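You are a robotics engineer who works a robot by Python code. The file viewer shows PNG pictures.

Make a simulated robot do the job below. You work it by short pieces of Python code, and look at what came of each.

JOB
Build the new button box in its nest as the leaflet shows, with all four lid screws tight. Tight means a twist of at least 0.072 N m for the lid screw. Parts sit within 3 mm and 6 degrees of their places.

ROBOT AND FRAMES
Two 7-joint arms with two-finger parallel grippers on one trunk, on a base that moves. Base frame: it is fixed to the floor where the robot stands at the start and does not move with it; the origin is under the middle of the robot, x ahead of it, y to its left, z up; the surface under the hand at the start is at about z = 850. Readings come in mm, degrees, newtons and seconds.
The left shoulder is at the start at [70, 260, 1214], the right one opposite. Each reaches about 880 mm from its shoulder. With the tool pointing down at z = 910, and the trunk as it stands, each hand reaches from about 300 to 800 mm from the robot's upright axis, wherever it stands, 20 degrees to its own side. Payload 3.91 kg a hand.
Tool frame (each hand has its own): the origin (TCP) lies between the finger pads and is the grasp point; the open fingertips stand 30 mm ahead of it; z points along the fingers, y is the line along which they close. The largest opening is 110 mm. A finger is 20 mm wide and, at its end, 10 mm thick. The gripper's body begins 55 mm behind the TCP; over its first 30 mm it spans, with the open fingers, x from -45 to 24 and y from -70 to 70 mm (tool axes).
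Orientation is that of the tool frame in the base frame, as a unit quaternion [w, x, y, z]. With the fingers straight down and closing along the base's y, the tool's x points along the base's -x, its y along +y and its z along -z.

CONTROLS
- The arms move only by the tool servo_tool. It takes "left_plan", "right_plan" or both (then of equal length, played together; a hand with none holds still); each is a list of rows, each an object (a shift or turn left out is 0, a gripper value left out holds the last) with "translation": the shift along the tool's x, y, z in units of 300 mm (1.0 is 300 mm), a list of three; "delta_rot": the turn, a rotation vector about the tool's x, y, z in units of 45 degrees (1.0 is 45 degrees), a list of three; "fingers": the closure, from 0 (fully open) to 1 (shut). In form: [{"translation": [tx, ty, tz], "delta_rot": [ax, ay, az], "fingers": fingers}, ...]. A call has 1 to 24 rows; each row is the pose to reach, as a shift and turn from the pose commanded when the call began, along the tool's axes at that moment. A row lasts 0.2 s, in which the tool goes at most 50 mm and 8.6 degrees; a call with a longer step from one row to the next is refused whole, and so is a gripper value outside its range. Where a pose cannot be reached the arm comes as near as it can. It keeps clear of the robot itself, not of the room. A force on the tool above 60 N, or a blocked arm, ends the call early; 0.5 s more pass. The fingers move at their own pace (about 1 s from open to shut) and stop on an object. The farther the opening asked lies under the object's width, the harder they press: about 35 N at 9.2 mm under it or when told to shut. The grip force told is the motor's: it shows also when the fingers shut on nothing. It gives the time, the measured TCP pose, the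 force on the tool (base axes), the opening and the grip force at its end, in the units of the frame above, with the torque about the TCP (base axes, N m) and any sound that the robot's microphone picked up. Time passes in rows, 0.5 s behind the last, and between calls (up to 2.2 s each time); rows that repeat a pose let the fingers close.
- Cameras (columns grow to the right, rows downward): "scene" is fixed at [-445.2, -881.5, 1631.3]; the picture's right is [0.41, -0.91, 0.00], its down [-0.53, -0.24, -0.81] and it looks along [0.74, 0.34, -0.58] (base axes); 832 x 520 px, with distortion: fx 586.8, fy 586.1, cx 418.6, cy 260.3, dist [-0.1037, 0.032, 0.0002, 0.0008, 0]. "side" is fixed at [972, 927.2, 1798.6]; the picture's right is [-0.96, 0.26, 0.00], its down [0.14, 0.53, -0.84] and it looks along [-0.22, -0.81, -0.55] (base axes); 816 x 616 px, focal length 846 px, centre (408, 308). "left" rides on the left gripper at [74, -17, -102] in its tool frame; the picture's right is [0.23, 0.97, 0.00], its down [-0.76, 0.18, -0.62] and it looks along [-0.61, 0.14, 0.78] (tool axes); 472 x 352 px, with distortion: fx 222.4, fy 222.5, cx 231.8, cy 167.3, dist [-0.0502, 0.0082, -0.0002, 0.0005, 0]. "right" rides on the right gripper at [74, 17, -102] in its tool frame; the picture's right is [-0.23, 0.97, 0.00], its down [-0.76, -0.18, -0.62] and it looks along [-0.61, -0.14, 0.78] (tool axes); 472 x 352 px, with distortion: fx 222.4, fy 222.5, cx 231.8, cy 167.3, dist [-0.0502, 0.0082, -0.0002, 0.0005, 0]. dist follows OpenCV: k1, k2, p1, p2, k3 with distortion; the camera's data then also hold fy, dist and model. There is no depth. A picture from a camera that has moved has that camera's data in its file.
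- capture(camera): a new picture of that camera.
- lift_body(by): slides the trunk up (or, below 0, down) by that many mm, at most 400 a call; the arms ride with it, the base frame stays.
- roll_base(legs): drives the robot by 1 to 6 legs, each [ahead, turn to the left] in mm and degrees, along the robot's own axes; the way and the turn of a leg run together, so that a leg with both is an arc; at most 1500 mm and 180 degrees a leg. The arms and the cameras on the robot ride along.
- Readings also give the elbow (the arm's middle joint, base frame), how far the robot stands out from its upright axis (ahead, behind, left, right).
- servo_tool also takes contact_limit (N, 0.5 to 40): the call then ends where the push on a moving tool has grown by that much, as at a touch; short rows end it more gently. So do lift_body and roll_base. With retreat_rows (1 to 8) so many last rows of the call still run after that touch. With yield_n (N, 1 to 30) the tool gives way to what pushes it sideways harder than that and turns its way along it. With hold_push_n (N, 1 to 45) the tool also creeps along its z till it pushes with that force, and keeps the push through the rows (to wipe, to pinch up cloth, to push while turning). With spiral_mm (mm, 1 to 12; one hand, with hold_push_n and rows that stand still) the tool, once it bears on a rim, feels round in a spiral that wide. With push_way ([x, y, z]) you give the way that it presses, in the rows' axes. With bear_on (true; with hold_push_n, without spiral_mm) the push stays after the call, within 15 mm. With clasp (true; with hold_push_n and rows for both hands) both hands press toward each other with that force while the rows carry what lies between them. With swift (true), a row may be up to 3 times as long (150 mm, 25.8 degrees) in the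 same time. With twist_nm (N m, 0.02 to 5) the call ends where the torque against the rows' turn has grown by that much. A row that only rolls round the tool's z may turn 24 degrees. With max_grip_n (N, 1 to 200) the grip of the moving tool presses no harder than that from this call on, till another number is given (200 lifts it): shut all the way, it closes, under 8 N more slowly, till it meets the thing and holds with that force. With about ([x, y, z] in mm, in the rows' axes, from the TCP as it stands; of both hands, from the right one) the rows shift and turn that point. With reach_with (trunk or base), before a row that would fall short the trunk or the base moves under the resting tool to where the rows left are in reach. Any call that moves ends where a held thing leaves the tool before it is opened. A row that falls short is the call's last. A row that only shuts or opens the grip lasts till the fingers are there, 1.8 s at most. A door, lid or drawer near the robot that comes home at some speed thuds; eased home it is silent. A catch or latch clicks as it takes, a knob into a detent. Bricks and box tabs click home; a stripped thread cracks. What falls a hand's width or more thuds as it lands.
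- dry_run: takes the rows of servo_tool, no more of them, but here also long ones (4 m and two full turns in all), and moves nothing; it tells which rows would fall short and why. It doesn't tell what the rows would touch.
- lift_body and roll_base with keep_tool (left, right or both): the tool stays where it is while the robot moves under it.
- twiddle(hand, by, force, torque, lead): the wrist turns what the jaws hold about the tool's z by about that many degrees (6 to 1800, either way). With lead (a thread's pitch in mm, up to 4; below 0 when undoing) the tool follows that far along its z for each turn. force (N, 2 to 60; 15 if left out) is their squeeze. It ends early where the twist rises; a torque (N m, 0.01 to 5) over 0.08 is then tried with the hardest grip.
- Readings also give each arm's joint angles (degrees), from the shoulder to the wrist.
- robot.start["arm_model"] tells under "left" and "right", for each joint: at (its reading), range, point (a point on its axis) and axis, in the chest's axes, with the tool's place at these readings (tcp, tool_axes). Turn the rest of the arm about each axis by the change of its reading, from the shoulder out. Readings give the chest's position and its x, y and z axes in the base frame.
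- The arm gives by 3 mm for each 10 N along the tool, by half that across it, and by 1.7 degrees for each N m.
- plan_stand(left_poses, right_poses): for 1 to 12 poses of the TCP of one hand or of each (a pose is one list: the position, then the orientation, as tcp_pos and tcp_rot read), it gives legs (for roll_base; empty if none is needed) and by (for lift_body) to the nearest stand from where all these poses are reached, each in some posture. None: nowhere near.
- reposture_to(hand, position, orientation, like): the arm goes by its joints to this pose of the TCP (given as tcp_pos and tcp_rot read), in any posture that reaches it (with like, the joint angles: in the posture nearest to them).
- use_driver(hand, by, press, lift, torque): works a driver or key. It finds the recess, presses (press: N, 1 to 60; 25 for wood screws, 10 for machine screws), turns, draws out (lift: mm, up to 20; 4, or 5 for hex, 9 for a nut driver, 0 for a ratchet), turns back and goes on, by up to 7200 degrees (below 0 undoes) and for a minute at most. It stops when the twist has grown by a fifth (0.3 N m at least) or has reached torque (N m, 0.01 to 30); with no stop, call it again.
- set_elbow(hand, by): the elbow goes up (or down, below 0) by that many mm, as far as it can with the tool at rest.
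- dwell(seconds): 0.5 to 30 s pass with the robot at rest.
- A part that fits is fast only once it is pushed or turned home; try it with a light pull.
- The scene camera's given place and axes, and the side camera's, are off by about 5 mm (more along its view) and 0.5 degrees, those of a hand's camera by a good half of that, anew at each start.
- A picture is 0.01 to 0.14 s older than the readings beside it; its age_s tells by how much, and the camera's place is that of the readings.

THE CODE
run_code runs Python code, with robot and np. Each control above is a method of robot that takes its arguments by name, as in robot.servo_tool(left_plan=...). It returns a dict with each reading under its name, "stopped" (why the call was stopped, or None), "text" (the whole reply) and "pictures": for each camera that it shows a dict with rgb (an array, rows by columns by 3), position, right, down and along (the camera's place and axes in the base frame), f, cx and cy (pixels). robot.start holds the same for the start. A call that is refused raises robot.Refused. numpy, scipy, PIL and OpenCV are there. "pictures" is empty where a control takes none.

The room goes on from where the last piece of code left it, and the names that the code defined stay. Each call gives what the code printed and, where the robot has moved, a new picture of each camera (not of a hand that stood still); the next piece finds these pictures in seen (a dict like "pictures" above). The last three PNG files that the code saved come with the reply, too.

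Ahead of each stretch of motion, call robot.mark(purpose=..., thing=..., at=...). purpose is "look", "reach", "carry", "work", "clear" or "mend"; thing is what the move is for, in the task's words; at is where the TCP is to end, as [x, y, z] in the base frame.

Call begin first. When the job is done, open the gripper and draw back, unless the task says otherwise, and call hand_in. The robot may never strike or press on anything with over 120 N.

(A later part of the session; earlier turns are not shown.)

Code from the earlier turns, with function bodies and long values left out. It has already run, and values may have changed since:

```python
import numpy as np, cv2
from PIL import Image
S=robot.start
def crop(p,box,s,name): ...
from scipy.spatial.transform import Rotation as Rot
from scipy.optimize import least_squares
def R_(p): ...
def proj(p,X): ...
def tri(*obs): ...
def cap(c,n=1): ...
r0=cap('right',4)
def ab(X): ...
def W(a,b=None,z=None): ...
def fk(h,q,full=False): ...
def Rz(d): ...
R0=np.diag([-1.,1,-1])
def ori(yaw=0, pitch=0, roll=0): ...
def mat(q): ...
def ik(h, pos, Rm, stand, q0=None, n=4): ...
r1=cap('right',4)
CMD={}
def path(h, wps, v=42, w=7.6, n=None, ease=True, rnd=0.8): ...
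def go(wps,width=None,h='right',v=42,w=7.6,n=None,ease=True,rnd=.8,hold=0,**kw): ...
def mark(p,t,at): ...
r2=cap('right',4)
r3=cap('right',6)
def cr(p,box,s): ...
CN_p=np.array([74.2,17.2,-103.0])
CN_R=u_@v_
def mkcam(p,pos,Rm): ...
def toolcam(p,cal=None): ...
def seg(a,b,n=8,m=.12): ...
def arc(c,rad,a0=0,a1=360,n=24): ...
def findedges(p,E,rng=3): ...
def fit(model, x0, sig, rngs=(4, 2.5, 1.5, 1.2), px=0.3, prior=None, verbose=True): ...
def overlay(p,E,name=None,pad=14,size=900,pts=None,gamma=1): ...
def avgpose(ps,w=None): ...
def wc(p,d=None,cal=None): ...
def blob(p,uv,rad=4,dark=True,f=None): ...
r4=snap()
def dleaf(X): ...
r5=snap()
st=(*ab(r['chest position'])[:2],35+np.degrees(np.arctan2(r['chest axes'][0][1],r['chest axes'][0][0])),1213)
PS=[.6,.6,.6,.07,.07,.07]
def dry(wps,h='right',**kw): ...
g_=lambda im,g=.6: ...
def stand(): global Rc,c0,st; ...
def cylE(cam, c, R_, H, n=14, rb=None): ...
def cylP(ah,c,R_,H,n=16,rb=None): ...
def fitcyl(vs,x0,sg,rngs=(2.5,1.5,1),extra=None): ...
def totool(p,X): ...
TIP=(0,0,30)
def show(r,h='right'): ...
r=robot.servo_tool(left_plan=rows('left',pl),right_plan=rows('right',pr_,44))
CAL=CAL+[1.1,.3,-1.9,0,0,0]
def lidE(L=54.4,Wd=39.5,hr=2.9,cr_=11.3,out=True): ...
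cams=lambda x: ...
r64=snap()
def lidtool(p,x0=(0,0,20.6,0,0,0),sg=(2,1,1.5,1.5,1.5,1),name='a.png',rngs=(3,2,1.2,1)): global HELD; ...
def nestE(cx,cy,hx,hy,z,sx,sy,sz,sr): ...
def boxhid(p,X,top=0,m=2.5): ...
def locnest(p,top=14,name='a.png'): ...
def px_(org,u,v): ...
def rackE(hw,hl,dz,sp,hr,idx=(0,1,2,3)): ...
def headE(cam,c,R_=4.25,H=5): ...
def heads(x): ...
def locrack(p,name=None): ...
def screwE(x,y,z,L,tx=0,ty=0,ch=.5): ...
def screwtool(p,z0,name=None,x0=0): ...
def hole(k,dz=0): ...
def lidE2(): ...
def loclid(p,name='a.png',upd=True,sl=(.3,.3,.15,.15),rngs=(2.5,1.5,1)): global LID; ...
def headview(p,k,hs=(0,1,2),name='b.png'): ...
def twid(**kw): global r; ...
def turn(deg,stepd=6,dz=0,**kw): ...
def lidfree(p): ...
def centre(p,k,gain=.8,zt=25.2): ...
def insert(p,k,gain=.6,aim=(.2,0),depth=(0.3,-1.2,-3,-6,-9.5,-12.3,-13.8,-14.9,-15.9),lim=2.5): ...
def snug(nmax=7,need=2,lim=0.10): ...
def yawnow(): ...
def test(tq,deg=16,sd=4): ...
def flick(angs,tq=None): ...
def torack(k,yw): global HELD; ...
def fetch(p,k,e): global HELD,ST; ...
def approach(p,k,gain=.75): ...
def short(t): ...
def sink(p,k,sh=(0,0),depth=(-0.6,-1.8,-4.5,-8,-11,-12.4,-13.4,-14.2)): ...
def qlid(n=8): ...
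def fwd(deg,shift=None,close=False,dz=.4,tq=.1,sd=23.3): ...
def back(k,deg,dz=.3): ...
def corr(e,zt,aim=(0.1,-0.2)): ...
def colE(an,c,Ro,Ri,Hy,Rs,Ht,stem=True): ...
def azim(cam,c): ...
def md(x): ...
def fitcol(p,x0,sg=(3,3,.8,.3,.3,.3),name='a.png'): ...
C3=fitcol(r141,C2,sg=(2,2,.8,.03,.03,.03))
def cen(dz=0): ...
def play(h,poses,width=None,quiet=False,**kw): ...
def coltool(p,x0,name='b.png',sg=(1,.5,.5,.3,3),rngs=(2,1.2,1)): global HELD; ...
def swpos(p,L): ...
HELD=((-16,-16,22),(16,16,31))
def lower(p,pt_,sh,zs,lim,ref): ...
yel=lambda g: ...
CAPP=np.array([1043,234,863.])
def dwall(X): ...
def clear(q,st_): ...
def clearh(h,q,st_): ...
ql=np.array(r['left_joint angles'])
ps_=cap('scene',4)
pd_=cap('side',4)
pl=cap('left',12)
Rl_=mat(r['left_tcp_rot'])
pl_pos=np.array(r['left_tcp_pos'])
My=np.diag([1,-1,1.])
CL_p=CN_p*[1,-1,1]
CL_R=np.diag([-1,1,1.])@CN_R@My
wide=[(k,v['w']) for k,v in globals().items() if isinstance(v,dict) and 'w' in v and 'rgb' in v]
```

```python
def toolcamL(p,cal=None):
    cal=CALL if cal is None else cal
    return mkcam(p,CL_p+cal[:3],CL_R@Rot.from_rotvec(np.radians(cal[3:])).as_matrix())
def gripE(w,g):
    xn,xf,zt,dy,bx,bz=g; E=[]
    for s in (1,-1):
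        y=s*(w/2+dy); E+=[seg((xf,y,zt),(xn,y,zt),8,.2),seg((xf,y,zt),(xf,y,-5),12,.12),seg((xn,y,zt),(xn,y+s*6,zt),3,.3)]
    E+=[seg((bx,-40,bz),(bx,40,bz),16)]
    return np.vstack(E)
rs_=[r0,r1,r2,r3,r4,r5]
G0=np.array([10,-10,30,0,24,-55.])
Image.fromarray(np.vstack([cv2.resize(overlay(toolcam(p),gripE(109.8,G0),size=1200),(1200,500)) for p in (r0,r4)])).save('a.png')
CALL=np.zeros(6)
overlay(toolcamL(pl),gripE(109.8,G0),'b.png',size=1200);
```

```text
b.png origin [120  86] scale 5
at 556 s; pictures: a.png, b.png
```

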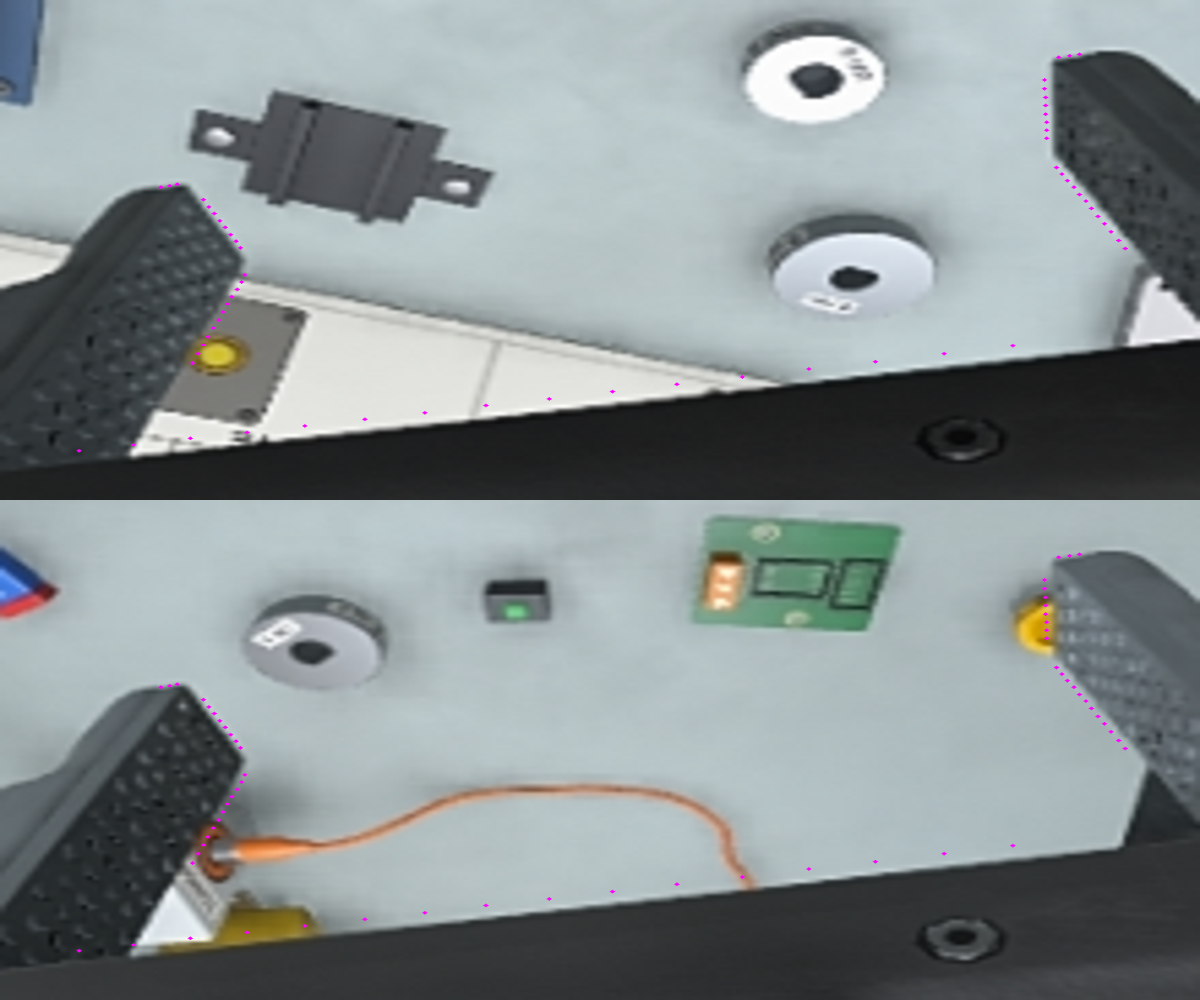

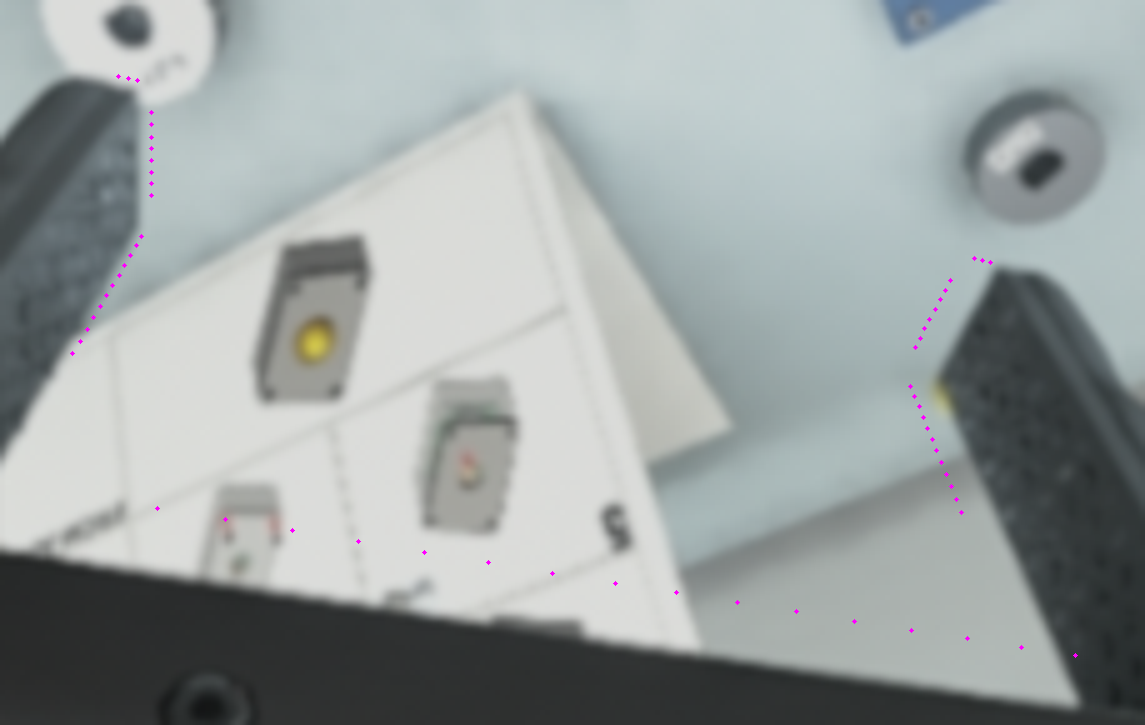

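```python
gR=fit(lambda g:[(toolcam(p),gripE(109.8,g)) for p in rs_],[10,-10,30,.4,23,-55],[.5,.5,.3,.5,2,.5],rngs=(5,3,1.5,1))
scR=np.mean([[blob(p,u,4.5) for u in [(84,237),(137,229.5),(293,206),(366,194)]] for p in (r4,r5,r64,r3)],0)
scL=np.array([blob(pl,u,5) for u in [(73,215.5),(161,228),(345,251),(406,258)]])
print(scR,scL)
scP=lambda s:np.array([(s[0],y,s[1]) for y in (-s[3],-s[2],s[2],s[3])])
s_=least_squares(lambda s:(proj(toolcam(r4),scP(s))-scR).ravel(),[24,-63,30,56]); print(s_.x,s_.fun.round(2)); SCW=s_.x
fc=np.array([(10,-55.3,30),(-10,-55.3,30),(10,55.3,30),(-10,55.3,30)]); fuv=np.array([(60+613/7-.5,90+100/7-.5),(60+613/7-.5,90+295/7-.5),(295+(942-770)/7-.5,130+65/7-.5),(295+(858-770)/7-.5,130+222/7-.5)])
c_=least_squares(lambda c:np.r_[(proj(toolcamL(pl,c),np.vstack([scP(SCW),fc]))-np.vstack([scL,fuv])).ravel()/.4,c/[3,3,5,.3,.3,.3]],np.zeros(6)); print(c_.x,c_.fun.round(1))
CALL=c_.x
for it in range(3):
    E=gripE(109.8,gR)[:-16]; e,nn,ok=findedges(toolcamL(pl),E,2)
    f=lambda c:np.r_[(proj(toolcamL(pl,c),scP(SCW))-scL).ravel()/.4,((proj(toolcamL(pl,c),E[:,0])-e)*nn).sum(1)*ok/.6,c/[3,3,5,.3,.3,.3]]
    c_=least_squares(f,CALL,loss='soft_l1'); CALL=c_.x
print(CALL,np.sqrt(np.diag(np.linalg.inv(c_.jac.T@c_.jac))),c_.fun.round(1))
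overlay(toolcamL(pl),gripE(109.8,gR),'b.png',size=1400,pad=60,pts=scP(SCW));
```

```text
fit [  9.68  -9.69  30.22   0.9   22.41 -55.04] +- [0.07 0.07 0.11 0.04 0.49 0.49] n 372 / 372 med px 0.10
[[ 83.79 236.2 ]
 [137.17 228.64]
 [292.68 205.28]
 [365.34 193.46]] [[ 72.87 214.4 ]
 [160.98 227.29]
 [345.66 250.89]
 [406.54 257.86]]
[ 22.94 -63.65  25.41  46.32] [ 0.06  0.24  0.    0.18 -0.04 -0.15 -0.02 -0.2 ]
[-3.34 -1.5   5.81  0.27 -0.4  -0.25] [-1.1  0.6  0.1  0.6  0.3 -0.  -0.  -0.6  2.8 -1.9  2.6  0.5 -1.2 -1.3 -2.6  1.2 -1.1 -0.5  1.2  0.9 -1.3 -0.8]
[-3.36 -1.53  5.78  0.24 -0.42 -0.2 ] [0.13 0.14 0.09 0.05 0.09 0.08] [-1.   0.1  0.2  0.3  0.2  0.1 -0.2 -0.3 -0.  -0.2 -0.2 -0.  -0.  -0.2 -0.3 -0.3  0.3  0.5  0.2 -0.2  0.2  0.   0.  -0.2  0.2  0.2 -0.2  0.  -0.3  0.   0.4
  0.2  0.2  0.3  0.2  0.5  0.5 -0.   0.2 -0.5 -0.  -0.2 -0.3  0.2  0.5 -0.3 -0.5  1.3 -0.3 -0.5 -0.5  1.   0.8  0.3 -1.1 -0.5  1.2  0.8 -1.4 -0.7]
b.png origin [70 41] scale 4
at 556 s; pictures: b.png
```

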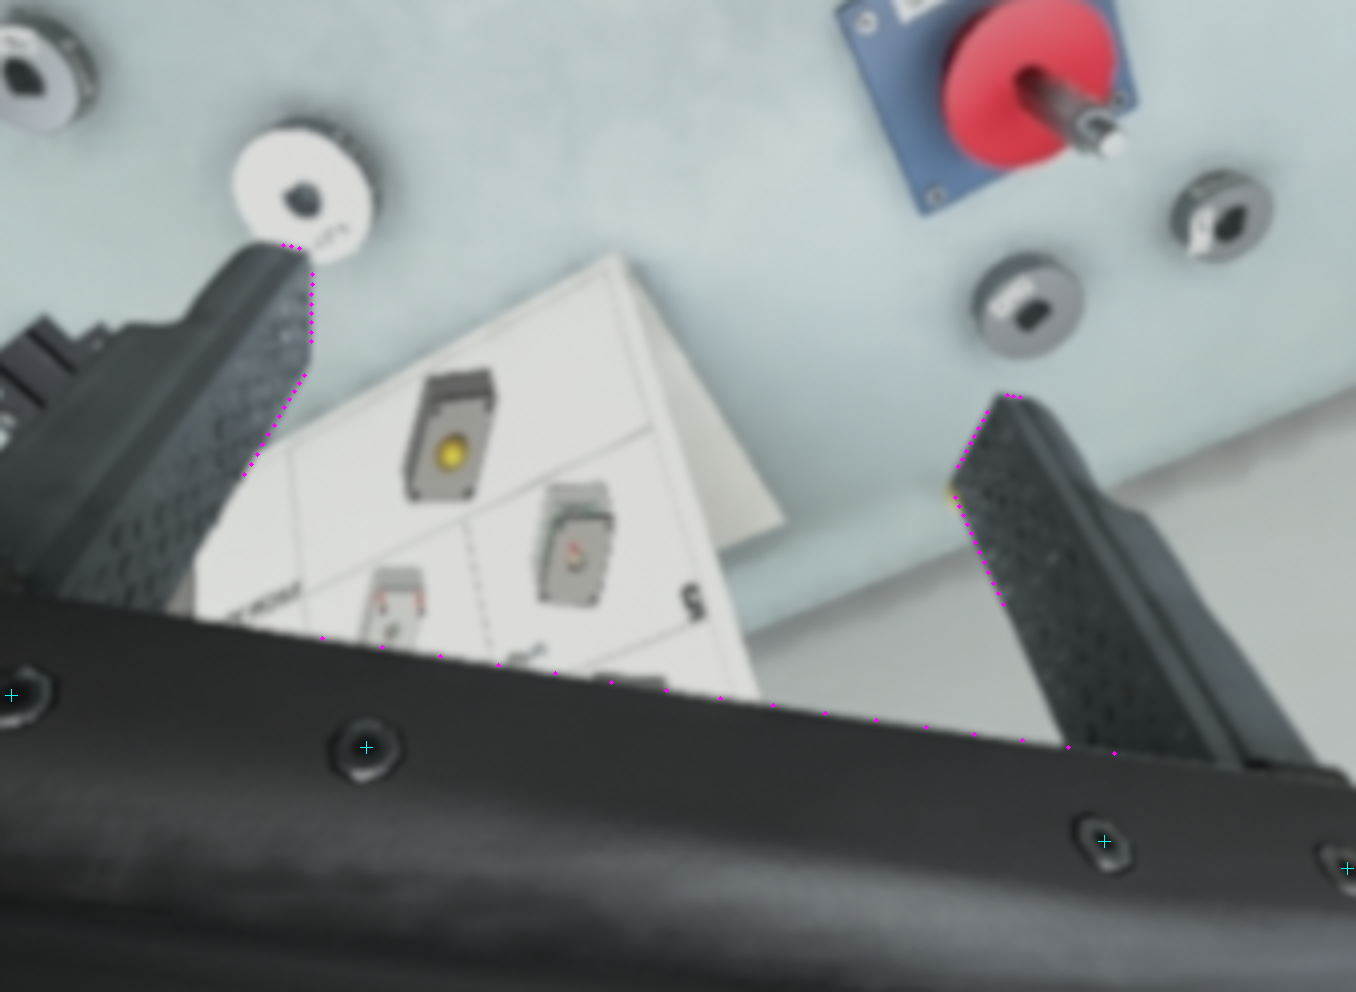

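```python
def mount(p): return (CL_p,CL_R,CALL) if p.get('h')=='left' else (CN_p,CN_R,CAL)
def toolcam(p,cal=None):
    mp,mR,mc=mount(p); cal=mc if cal is None else cal
    return mkcam(p,mp+cal[:3],mR@Rot.from_rotvec(np.radians(cal[3:])).as_matrix())
def pose_from_cam(p):
    mp,mR,mc=mount(p); Rm=R_(p).T@mR; return np.array(p['position'])-Rm@mp,Rm
def rdpose(q,h='right'): return np.array(q[h+'_tcp_pos'],float),mat(q[h+'_tcp_rot'])
def snap(n=4,h='right'):
    p=cap(h,n); p['h']=h; p['pose']=avgpose([pose_from_cam(p),rdpose(r,h)]); p['cmd']=CMD[h]; p['w']=r[h+'_gripper_width']; return p
def sync(p): CMD[p.get('h','right')]=p['pose']
def hidden(p,X):
    mp,mR,mc=mount(p)
    pos,Rm=p['pose']; Xt=(X-pos)@Rm; o=mp+mc[:3]; y=p['w']/2; m=1.5
    bs=[((-11,y,0),(11,y+10,30)),((-11,-y-10,0),(11,-y,30)),((-12,y,-60),(12,y+14,1)),((-12,-y-14,-60),(12,-y,1)),((-45,-70,-100),(24,70,-54))]+([HELD] if HELD is not None else [])
    out=np.zeros(len(X),bool); d=Xt-o
    for lo,hi in bs:
        t0=(np.array(lo)-m-o)/d;t1=(np.array(hi)+m-o)/d;a=np.minimum(t0,t1).max(1);b=np.maximum(t0,t1).min(1); out|=(a<b)&(a<1)&(b>0)
    return out
HELD=None
l0=snap(4,'left'); print(ab(l0['pose'][0]),ab(CMD['left'][0]),ab(CMD['right'][0]),ab(r['right_tcp_pos']))
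stand(); print(st); show(r,'left'); show(r)
Rp=ori(-4,10); tipv=ab(Rp@np.array(TIP,float)); print(tipv)
hov=CAPP+[0,0,45]-tipv+[-8,0,0]; print(hov)
wl_=[((900,250,1090),ori(-20,6)),((1010,243,990),Rp),(hov,Rp)]
dry(wl_,h='left',w=8.3)
q=r['left_joint angles']
for P_,Rm in path('left',wl_,w=8.3):
    e,q=ik('left',P_,Rm,st,q,n=1); c=clearh('left',q,st); print(ab(P_).round(0),e,q,'leaf %.0f wall %.0f'%c[:2],c[2].round(0))
```

```text
[ 749.05  188.2  1158.37] [ 749.05  189.02 1158.3 ] [ 672.18 -336.51  952.4 ] [ 672.18 -336.51  952.4 ]
(np.float64(317.30535278139195), np.float64(-3.1753891535428935), np.float64(-12.139690547835002), np.float64(1209.3))
t 555.6 stop stopped in row 9 (right hand): the force on the tool changed by as much as was asked; the commanded pose now lies on the row's line, as far along as the tool got | ab [ 749.59  188.42 1158.6 ] ypr [-41.93   0.13   0.39] F [0.33 0.23 0.  ] T [ 0.01  0.02 -0.01] w 109.8 g 0.0
   >> heard snap
t 555.6 stop stopped in row 9 (right hand): the force on the tool changed by as much as was asked; the commanded pose now lies on the row's line, as far along as the tool got | ab [ 672.18 -336.51  952.4 ] ypr [93.41 -0.22 -0.4 ] F [-1.34  0.16  1.1 ] T [ 0.04 -0.04 -0.02] w 33.7 g 34.9
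   >> heard snap
[  5.2   -0.36 -29.54]
[1029.8   234.36  937.54]
every row is in reach
[ 765.  196. 1151.] 0.0 [ 145.   42. -121.  130.  -71.   35.  146.] leaf 179 wall 264 [ 670.  426. 1445.]
[ 798.  209. 1136.] 0.0 [ 143.   43. -124.  125.  -72.   31.  143.] leaf 159 wall 234 [ 677.  430. 1434.]
[ 831.  222. 1121.] 0.0 [ 140.   44. -126.  120.  -72.   27.  142.] leaf 132 wall 206 [ 687.  434. 1420.]
[ 863.  235. 1107.] 0.0 [ 136.   45. -128.  114.  -72.   24.  140.] leaf 106 wall 178 [ 700.  437. 1401.]
[ 895.  246. 1090.] 0.0 [ 132.   45. -127.  108.  -72.   21.  139.] leaf 84 wall 150 [ 712.  434. 1386.]
[ 925.  248. 1067.] 0.0 [ 127.   44. -126.  102.  -71.   18.  139.] leaf 50 wall 125 [ 729.  425. 1369.]
[ 953.  247. 1042.] 0.0 [ 121.   43. -124.   95.  -71.   15.  140.] leaf 38 wall 101 [ 746.  416. 1346.]
[ 981.  245. 1016.] 0.0 [ 115.   41. -122.   88.  -70.   12.  140.] leaf 47 wall 77 [ 763.  401. 1322.]
[1006.  242.  988.] 0.0 [ 109.   40. -119.   82.  -69.    9.  140.] leaf 46 wall 61 [ 776.  392. 1295.]
[1023.  237.  955.] 0.0 [ 103.   38. -115.   75.  -68.    7.  136.] leaf 46 wall 40 [ 788.  377. 1268.]
[1030.  234.  938.] 0.0 [ 100.   37. -114.   72.  -68.    6.  135.] leaf 54 wall 37 [ 793.  370. 1252.]
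at 556 s; pictures: scene, side
```

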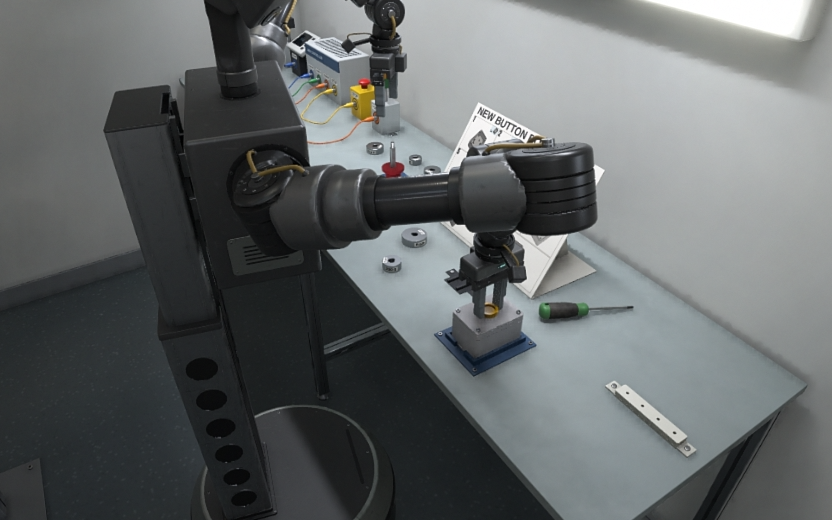

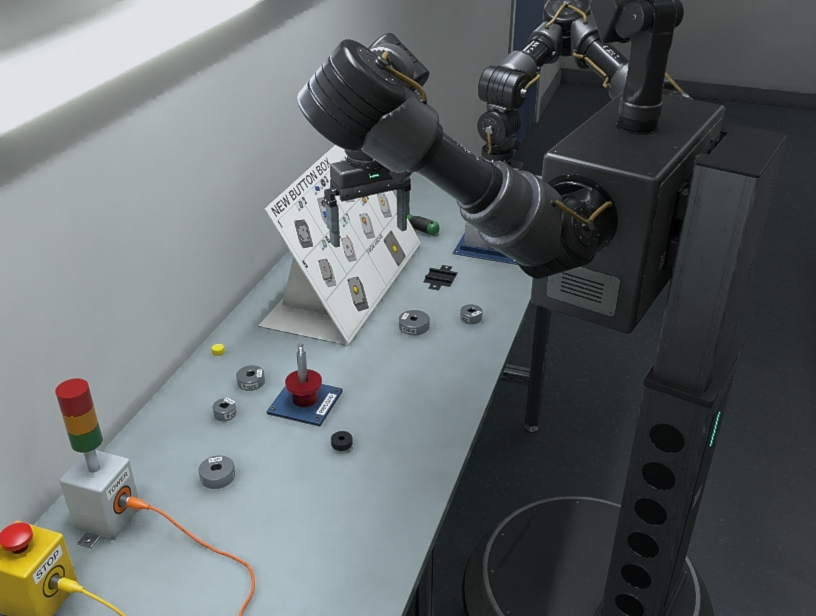

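```python
p0=ab(CMD['right'][0]); Rr_=CMD['right'][1]; park=np.array([614,-434,1080.])
mark('clear','collar',park)
play('right',[(W(p0+[0,0,.3]),Rr_)]*3,[52,52,52])
assert r['right_gripper_width']>44 and not r['stopped']
go([(p0+[0,0,55],None),(park,None)],rnd=.6)
r149=snap(4)
crop(r149,(0,0,472,352),2,'a.png')
```

```text
t 556.6 stop None | ab [ 672.49 -336.78  952.3 ] ypr [93.51  0.1  -0.06] F [-0.34  0.13  0.  ] T [0.   0.   0.01] w 51.7 g 0.1
   read-cmd [ 0.31 -0.27 -0.4 ] q [109.2, 37.5, -116.5, 129.4, -69.2, 2.8, 73.2]
    left_mean force : [0.43, -0.46, -0.28]
    right_mean force : [-0.03, -0.08, 0.01]
    right joints allow a turn about the tool's z of : [100.0, -240.0]
    stops so far : 1, the hardest at 87 N
t 558.3 stop None | ab [ 614.56 -434.84 1080.8 ] ypr [93.51  0.16  0.04] F [0.11 1.06 0.2 ] T [0.03 0.01 0.01] w 51.7 g 0.0
   read-cmd [ 0.56 -0.84  0.8 ] q [138.4, 55.1, -124.2, 134.4, -77.0, 23.6, 58.2]
    right joints allow a turn about the tool's z of : [110.0, -230.0]
    stops so far : 1, the hardest at 87 N
at 558 s; pictures: scene, right, side, a.png
```

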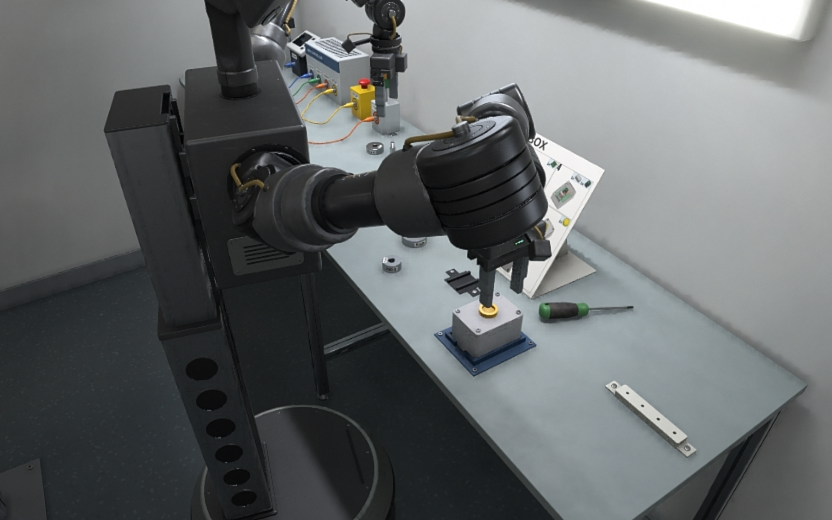

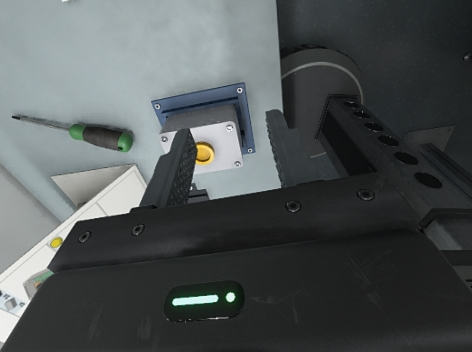

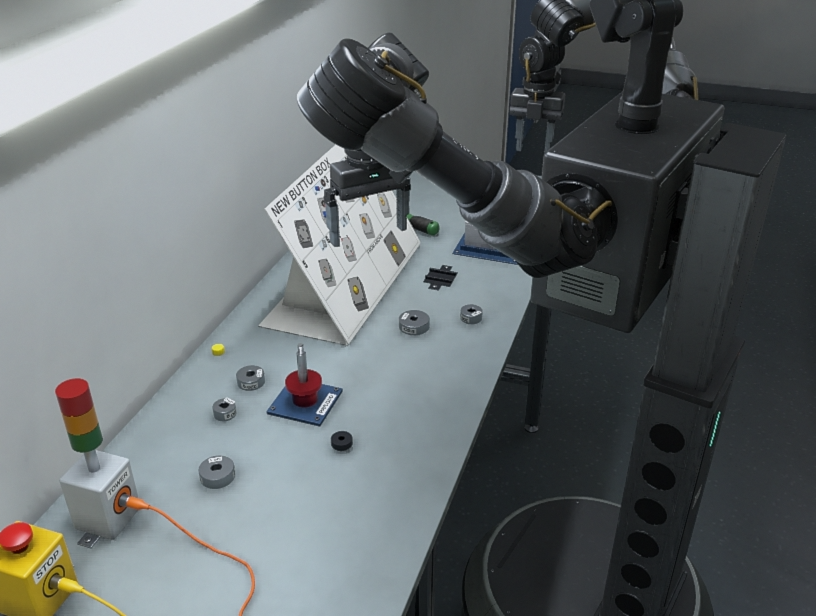

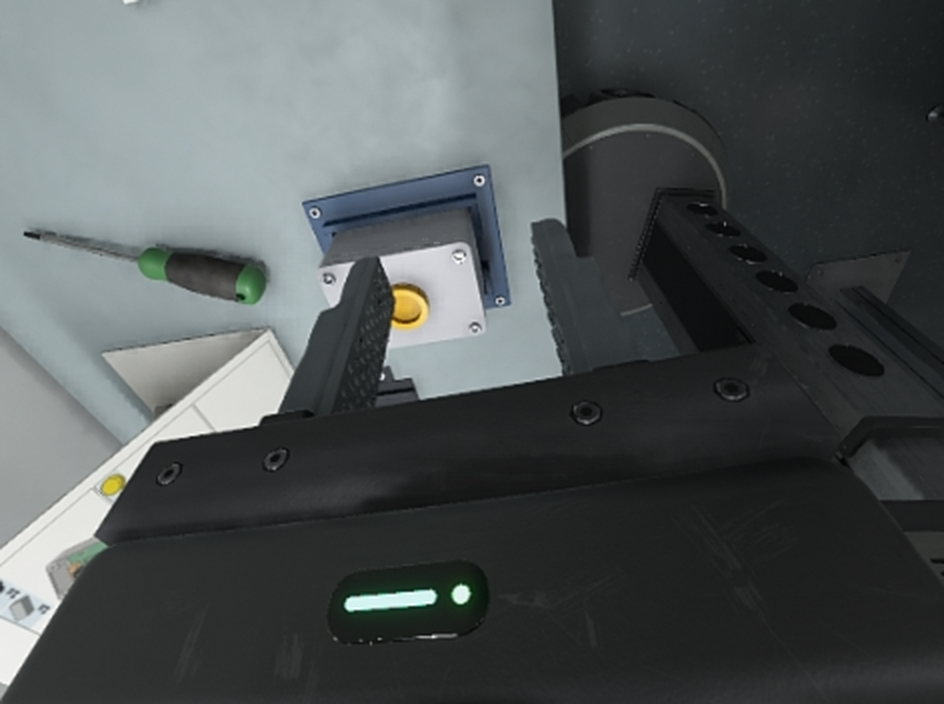

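```python
hov=CAPP+[0,0,28]-tipv+[-5,0,0]; print(hov)
assert 1020<hov[0]<1040 and 915<hov[2]<930
mark('reach','cap',CAPP-[0,0,4.5]-tipv)
go([((900,255,1090),ori(-20,6)),((1010,246,985),Rp),(hov,Rp)],width=42,h='left',w=8.3)
l1=snap(8,'left'); print(ab(l1['pose'][0])); stand(); print(st,clearh('left',r['left_joint angles'],st))
crop(l1,(150,60,330,230),6,'a.png')
```

```text
[1032.8   234.36  920.54]
t 561.1 stop None | ab [1032.48  231.95  920.  ] ypr [-4.21 10.2   0.1 ] F [-0.48  0.16 -0.4 ] T [0. 0. 0.] w 42.0 g 0.0
   read-cmd [-0.32 -2.41 -0.54] q [101.6, 34.5, -123.9, 72.6, -59.6, 9.6, 138.4]
    left joints allow a turn about the tool's z of : [320.0, -40.0]
    stops so far : 1, the hardest at 87 N
[1032.64  231.87  920.24]
(np.float64(317.81332905206034), np.float64(-3.5521650928460926), np.float64(-12.143587672924191), np.float64(1211.1)) (np.float64(49.29208239649175), np.float64(33.88546015220186), array([ 797.42,  356.95, 1259.91]), array([ 975.65,  227.49, 1180.47]))
at 561 s; pictures: scene, left, side, a.png
```

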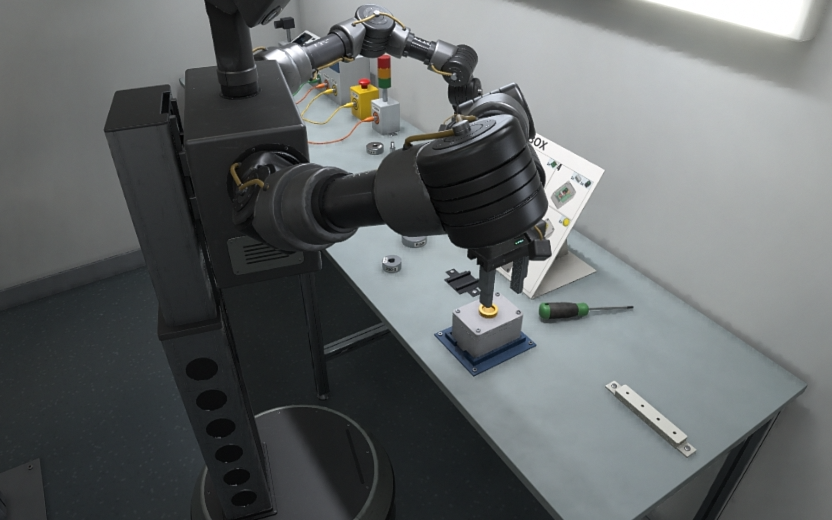

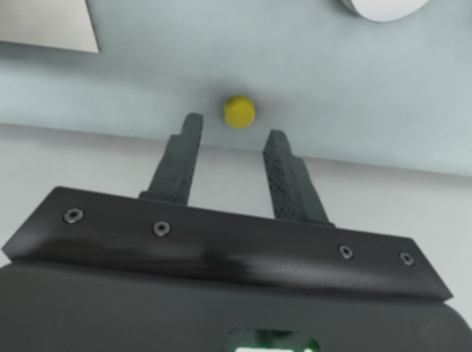

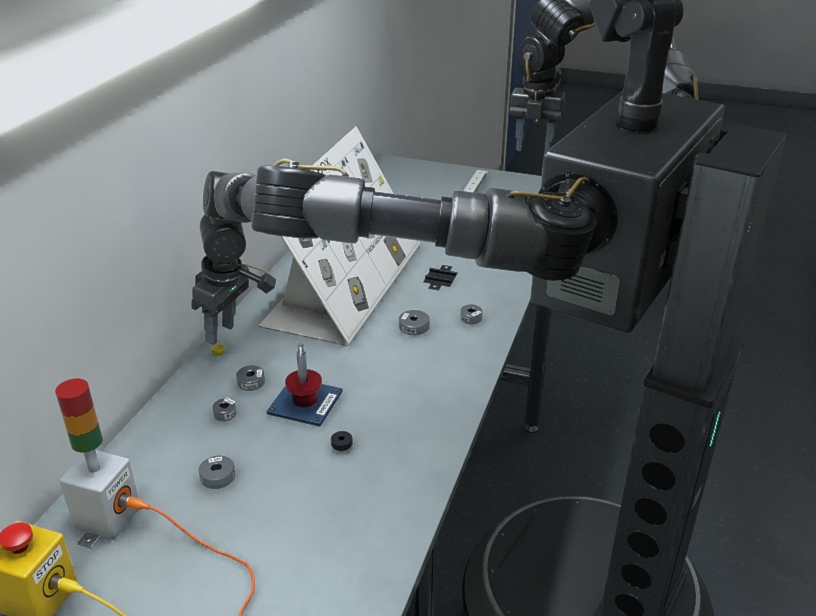

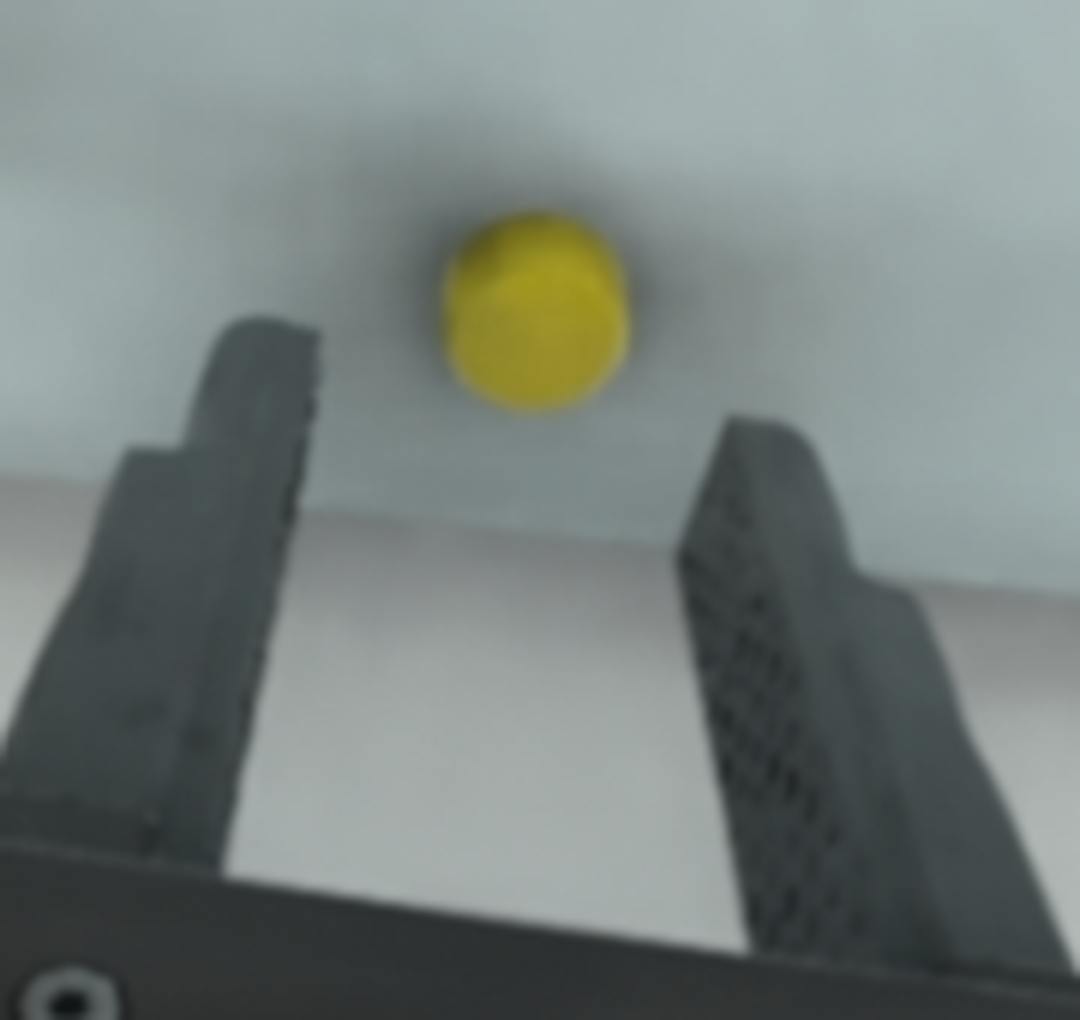

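```python
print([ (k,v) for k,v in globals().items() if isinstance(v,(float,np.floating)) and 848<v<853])
def yel(p):
    q=dict(p); im=p['rgb'].astype(float); y=np.clip((im[...,0]+im[...,1])/2-im[...,2],-20,255)/(im.mean(2)+10)*110+40; q['rgb']=np.repeat(np.clip(y,0,255)[...,None],3,2).astype(np.uint8); return q
for p in (yel(l1),l1):
    x=fitcyl([p],[1042,235,851,11.5,12],[4,4,.3,1,2],rngs=(5,3,1.5,1)); print(x)
c=wc(l1); ah=cylE(c,W(*x[:3]),x[3],x[4])
f=lambda x:np.vstack([cylP(ah,W(*x[:3]),x[3],x[4]),arc(W(*x[:3])+[0,0,x[4]],x[3],ah[0]-60,ah[0]+60,12)])
K1=fit(lambda x:[(c,f(x))],x,[4,4,.3,1,2],rngs=(2,1.5,1)); overlay(c,f(K1),'b.png',size=800)
pd_=cap('side',8); crop(pd_,(185,300,255,370),12,'c.png')
```

```text
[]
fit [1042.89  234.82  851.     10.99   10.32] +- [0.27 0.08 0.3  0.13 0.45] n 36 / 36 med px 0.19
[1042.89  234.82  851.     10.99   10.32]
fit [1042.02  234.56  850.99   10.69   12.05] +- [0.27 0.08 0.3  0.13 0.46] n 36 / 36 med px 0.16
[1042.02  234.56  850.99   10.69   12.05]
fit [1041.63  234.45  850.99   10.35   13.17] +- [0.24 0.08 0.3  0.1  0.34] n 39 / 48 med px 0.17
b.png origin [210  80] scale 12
at 561 s; pictures: a.png, b.png, c.png
```

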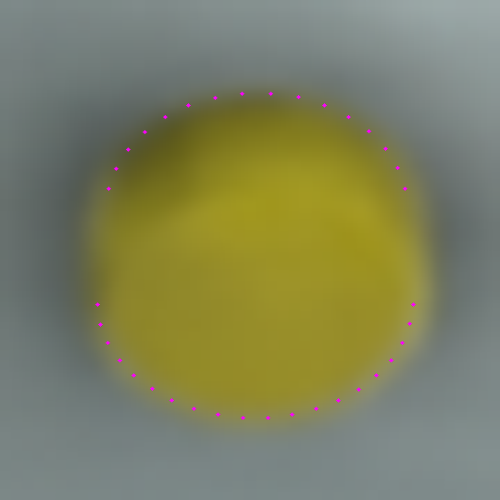

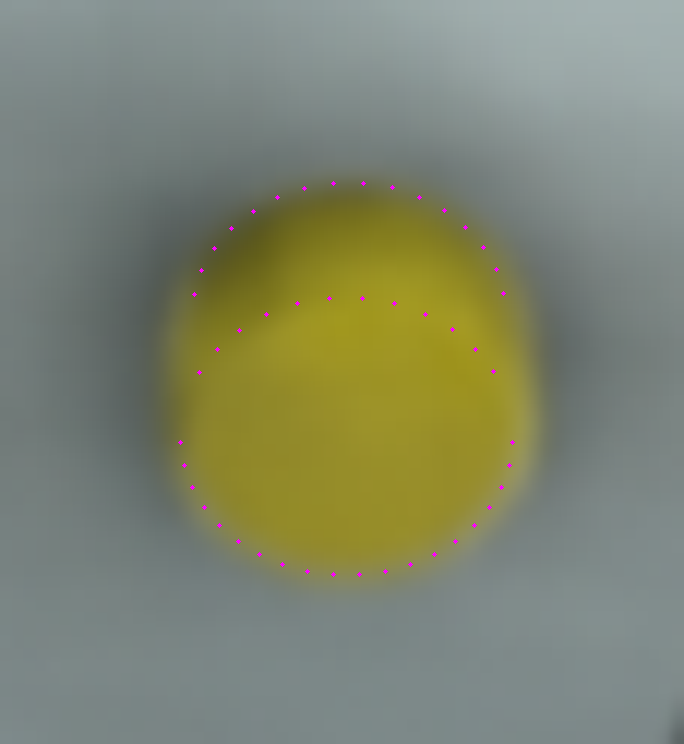

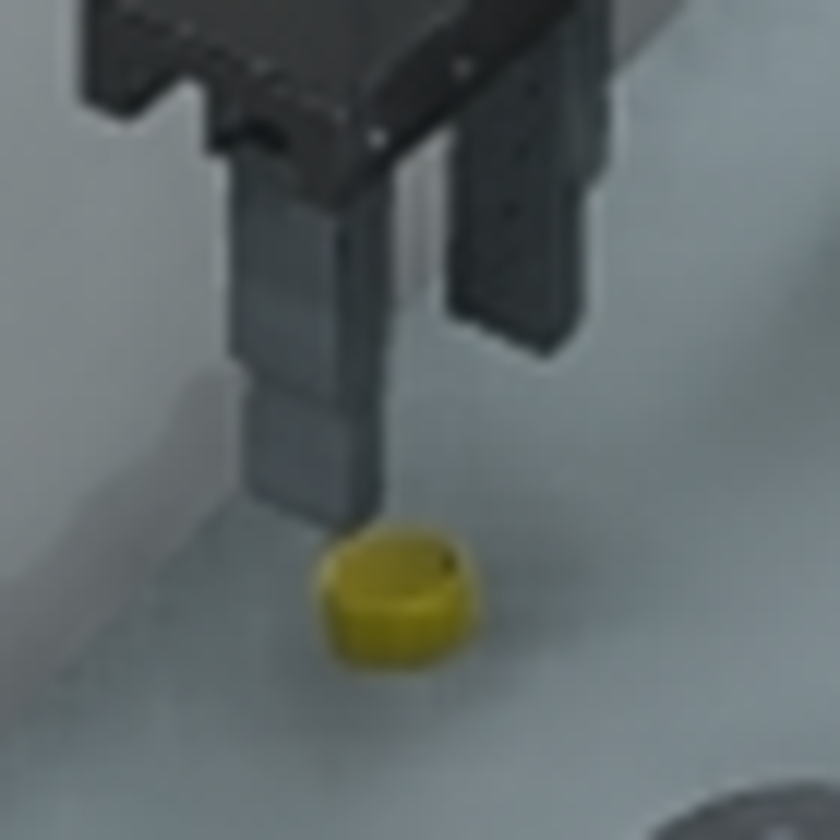

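```python
gp_=np.array([2.5,0,30.])
tg_=np.array([1043,234.2,858.8])-ab(Rp@gp_); print(tg_)
assert 886<tg_[2]<891 and abs(tg_[0]-1040)<4
sync(l1)
go([(tg_+[-1,0,12],Rp),(tg_,Rp)],h='left',n=5,contact_limit=4)
l2=snap(8,'left'); print(ab(l2['pose'][0]),'grip pt',ab(l2['pose'][0]+l2['pose'][1]@gp_))
crop(l2,(170,80,310,210),7,'b.png')
pd_=cap('side',8); crop(pd_,(185,300,255,370),12,'c.png')
for vs in ([yel(l1),yel(l2)],[yel(l2)],[l1,l2]):
    x=fitcyl(vs,[1043,235,851,11.2,11],[4,4,2 if len(vs)>1 else .3,1,2],rngs=(5,3,1.5,1))
```

```text
[1040.26  234.39  888.78]
t 563.0 stop None | ab [1040.95  235.2   888.  ] ypr [-4.2  10.24 -0.01] F [0.33 0.23 0.1 ] T [0.   0.   0.05] w 42.0 g 0.1
   read-cmd [ 0.69  0.81 -0.78] q [98.5, 33.1, -126.2, 68.7, -55.4, 10.3, 137.4]
    left joints allow a turn about the tool's z of : [320.0, -40.0]
    stops so far : 1, the hardest at 87 N
[1040.64  235.12  887.59] grip pt [1043.46  234.94  857.62]
fit [1041.76  233.92  852.17   10.92   10.6    -0.77   -0.82    0.82   -0.02    0.01   -0.  ] +- [1.26 0.17 1.67 0.17 0.31 0.36 0.16 0.59 0.1  0.1  0.1 ] n 72 / 72 med px 0.11
fit [1042.59  234.02  851.     11.03   10.83] +- [0.28 0.07 0.3  0.12 0.33] n 36 / 36 med px 0.09
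fit [1041.7   233.86  851.54   10.87   11.47   -0.46   -0.68    0.45   -0.02    0.01   -0.  ] +- [1.26 0.17 1.68 0.17 0.35 0.36 0.16 0.59 0.1  0.1  0.1 ] n 71 / 72 med px 0.13
at 563 s; pictures: scene, left, side, b.png, c.png, a.png
```

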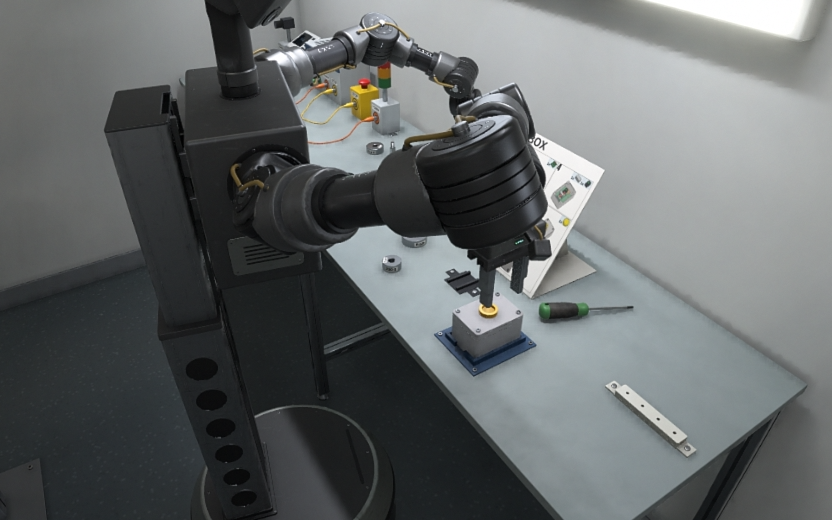

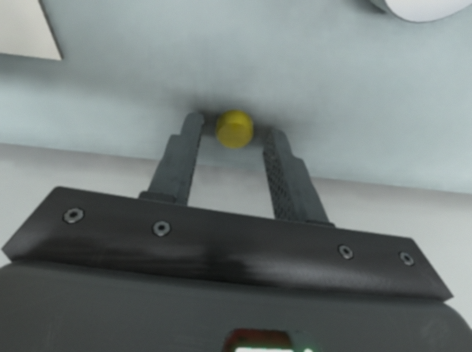

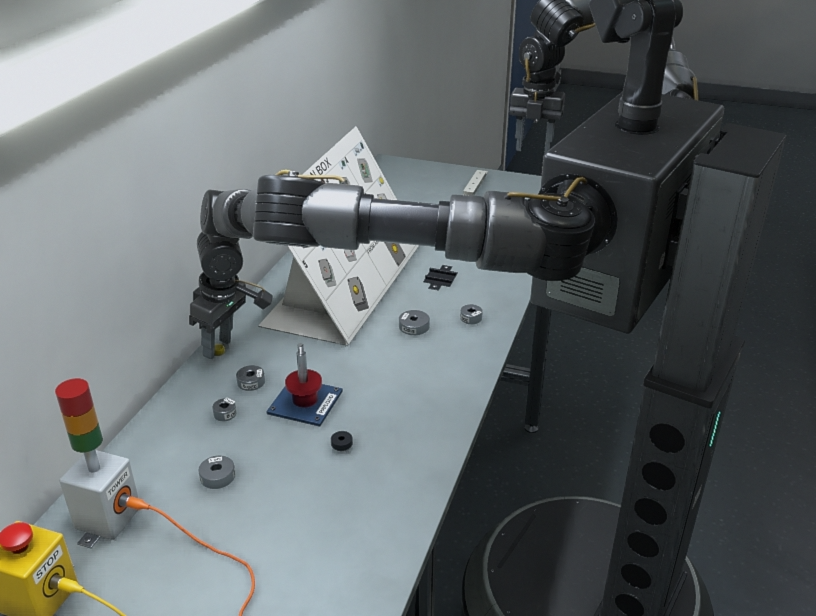

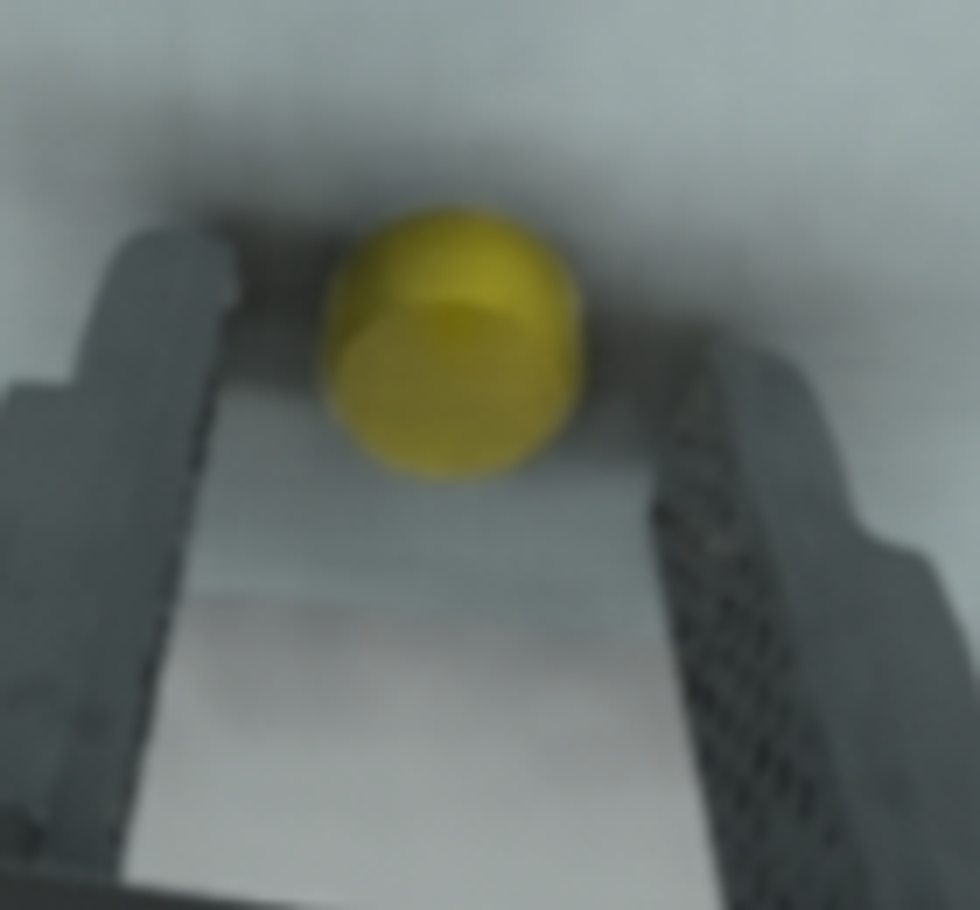

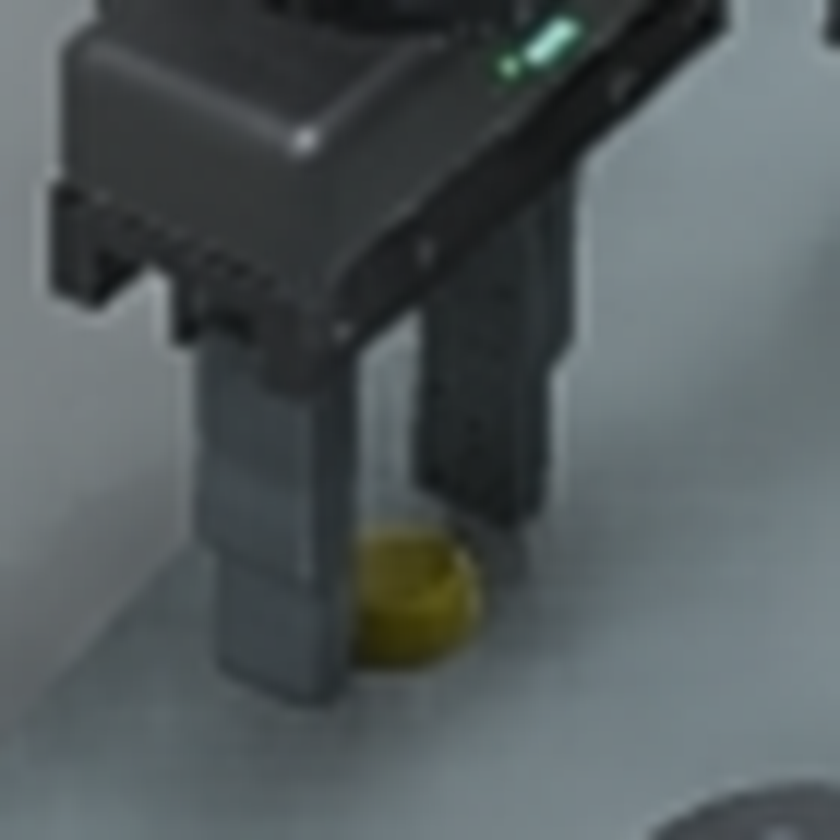

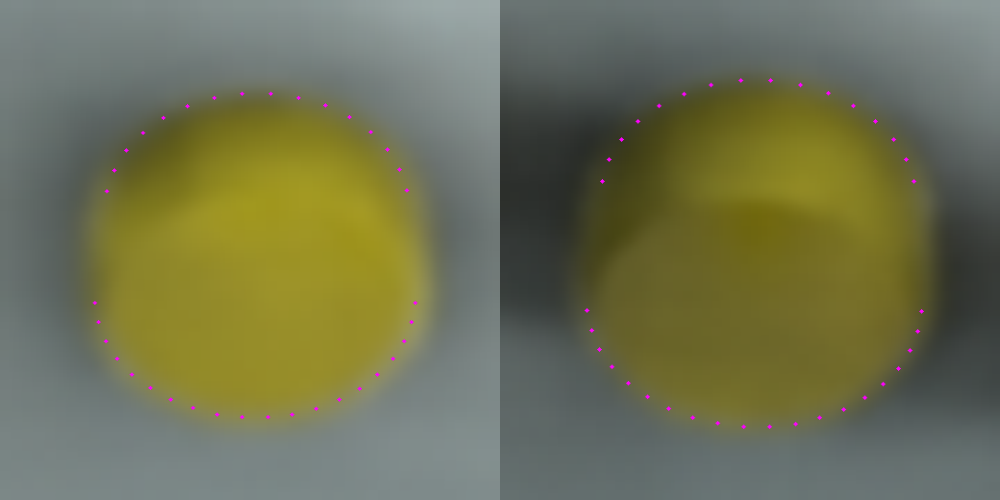

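```python
def t2w(p,E): return E@p['pose'][1].T+p['pose'][0]
y=-(21+.7)
Ef=np.vstack([seg((-9.8,y,30.1),(9.8,y,30.1),8,.15),seg((-9.8,y,28),(-9.8,y,-20),10)])
fs=fit(lambda d:[(pd_,t2w(l2,Ef)+W(d[0],0,d[1]))],[0,0],[20,20],rngs=(7,4,2,1))
overlay(pd_,t2w(l2,Ef)+W(fs[0],0,fs[1]),'a.png',size=700)
def ycen(p,box):
    g=yel(p)['rgb'][box[1]:box[3],box[0]:box[2],0].astype(np.float32); G=cv2.resize(g,None,fx=8,fy=8,interpolation=cv2.INTER_CUBIC); m=G>(np.percentile(G,10)+np.median(G[G>G.max()*.6]))/2
    v,u=np.nonzero(m); return np.array([(u.mean()+.5)/8-.5+box[0],(v.mean()+.5)/8-.5+box[1]]),np.ptp(u)/8,np.ptp(v)/8
u1=ycen(S['pictures']['side'],(200,335,236,365)); u2=ycen(l2,(205,100,265,160)); print(u1,u2)
sc_=dict(pd_); sc_['position']=np.array(pd_['position'])-W(fs[0],0,fs[1])
X,e=tri((sc_,u1[0]),(wc(l2),u2[0])); print(ab(X),e,totool(l2,X))
```

```text
fit [-2.24  7.1 ] +- [0.25 0.46] n 14 / 18 med px 0.12
a.png origin [200 310] scale 14
(array([217.67, 349.37]), np.float64(12.5), np.float64(11.125)) (array([234.32, 128.52]), np.float64(37.125), np.float64(37.75))
[1034.82  233.2   863.4 ] [1.38, 1.38] [ 9.84 -2.36 22.81]
at 563 s; pictures: a.png
```

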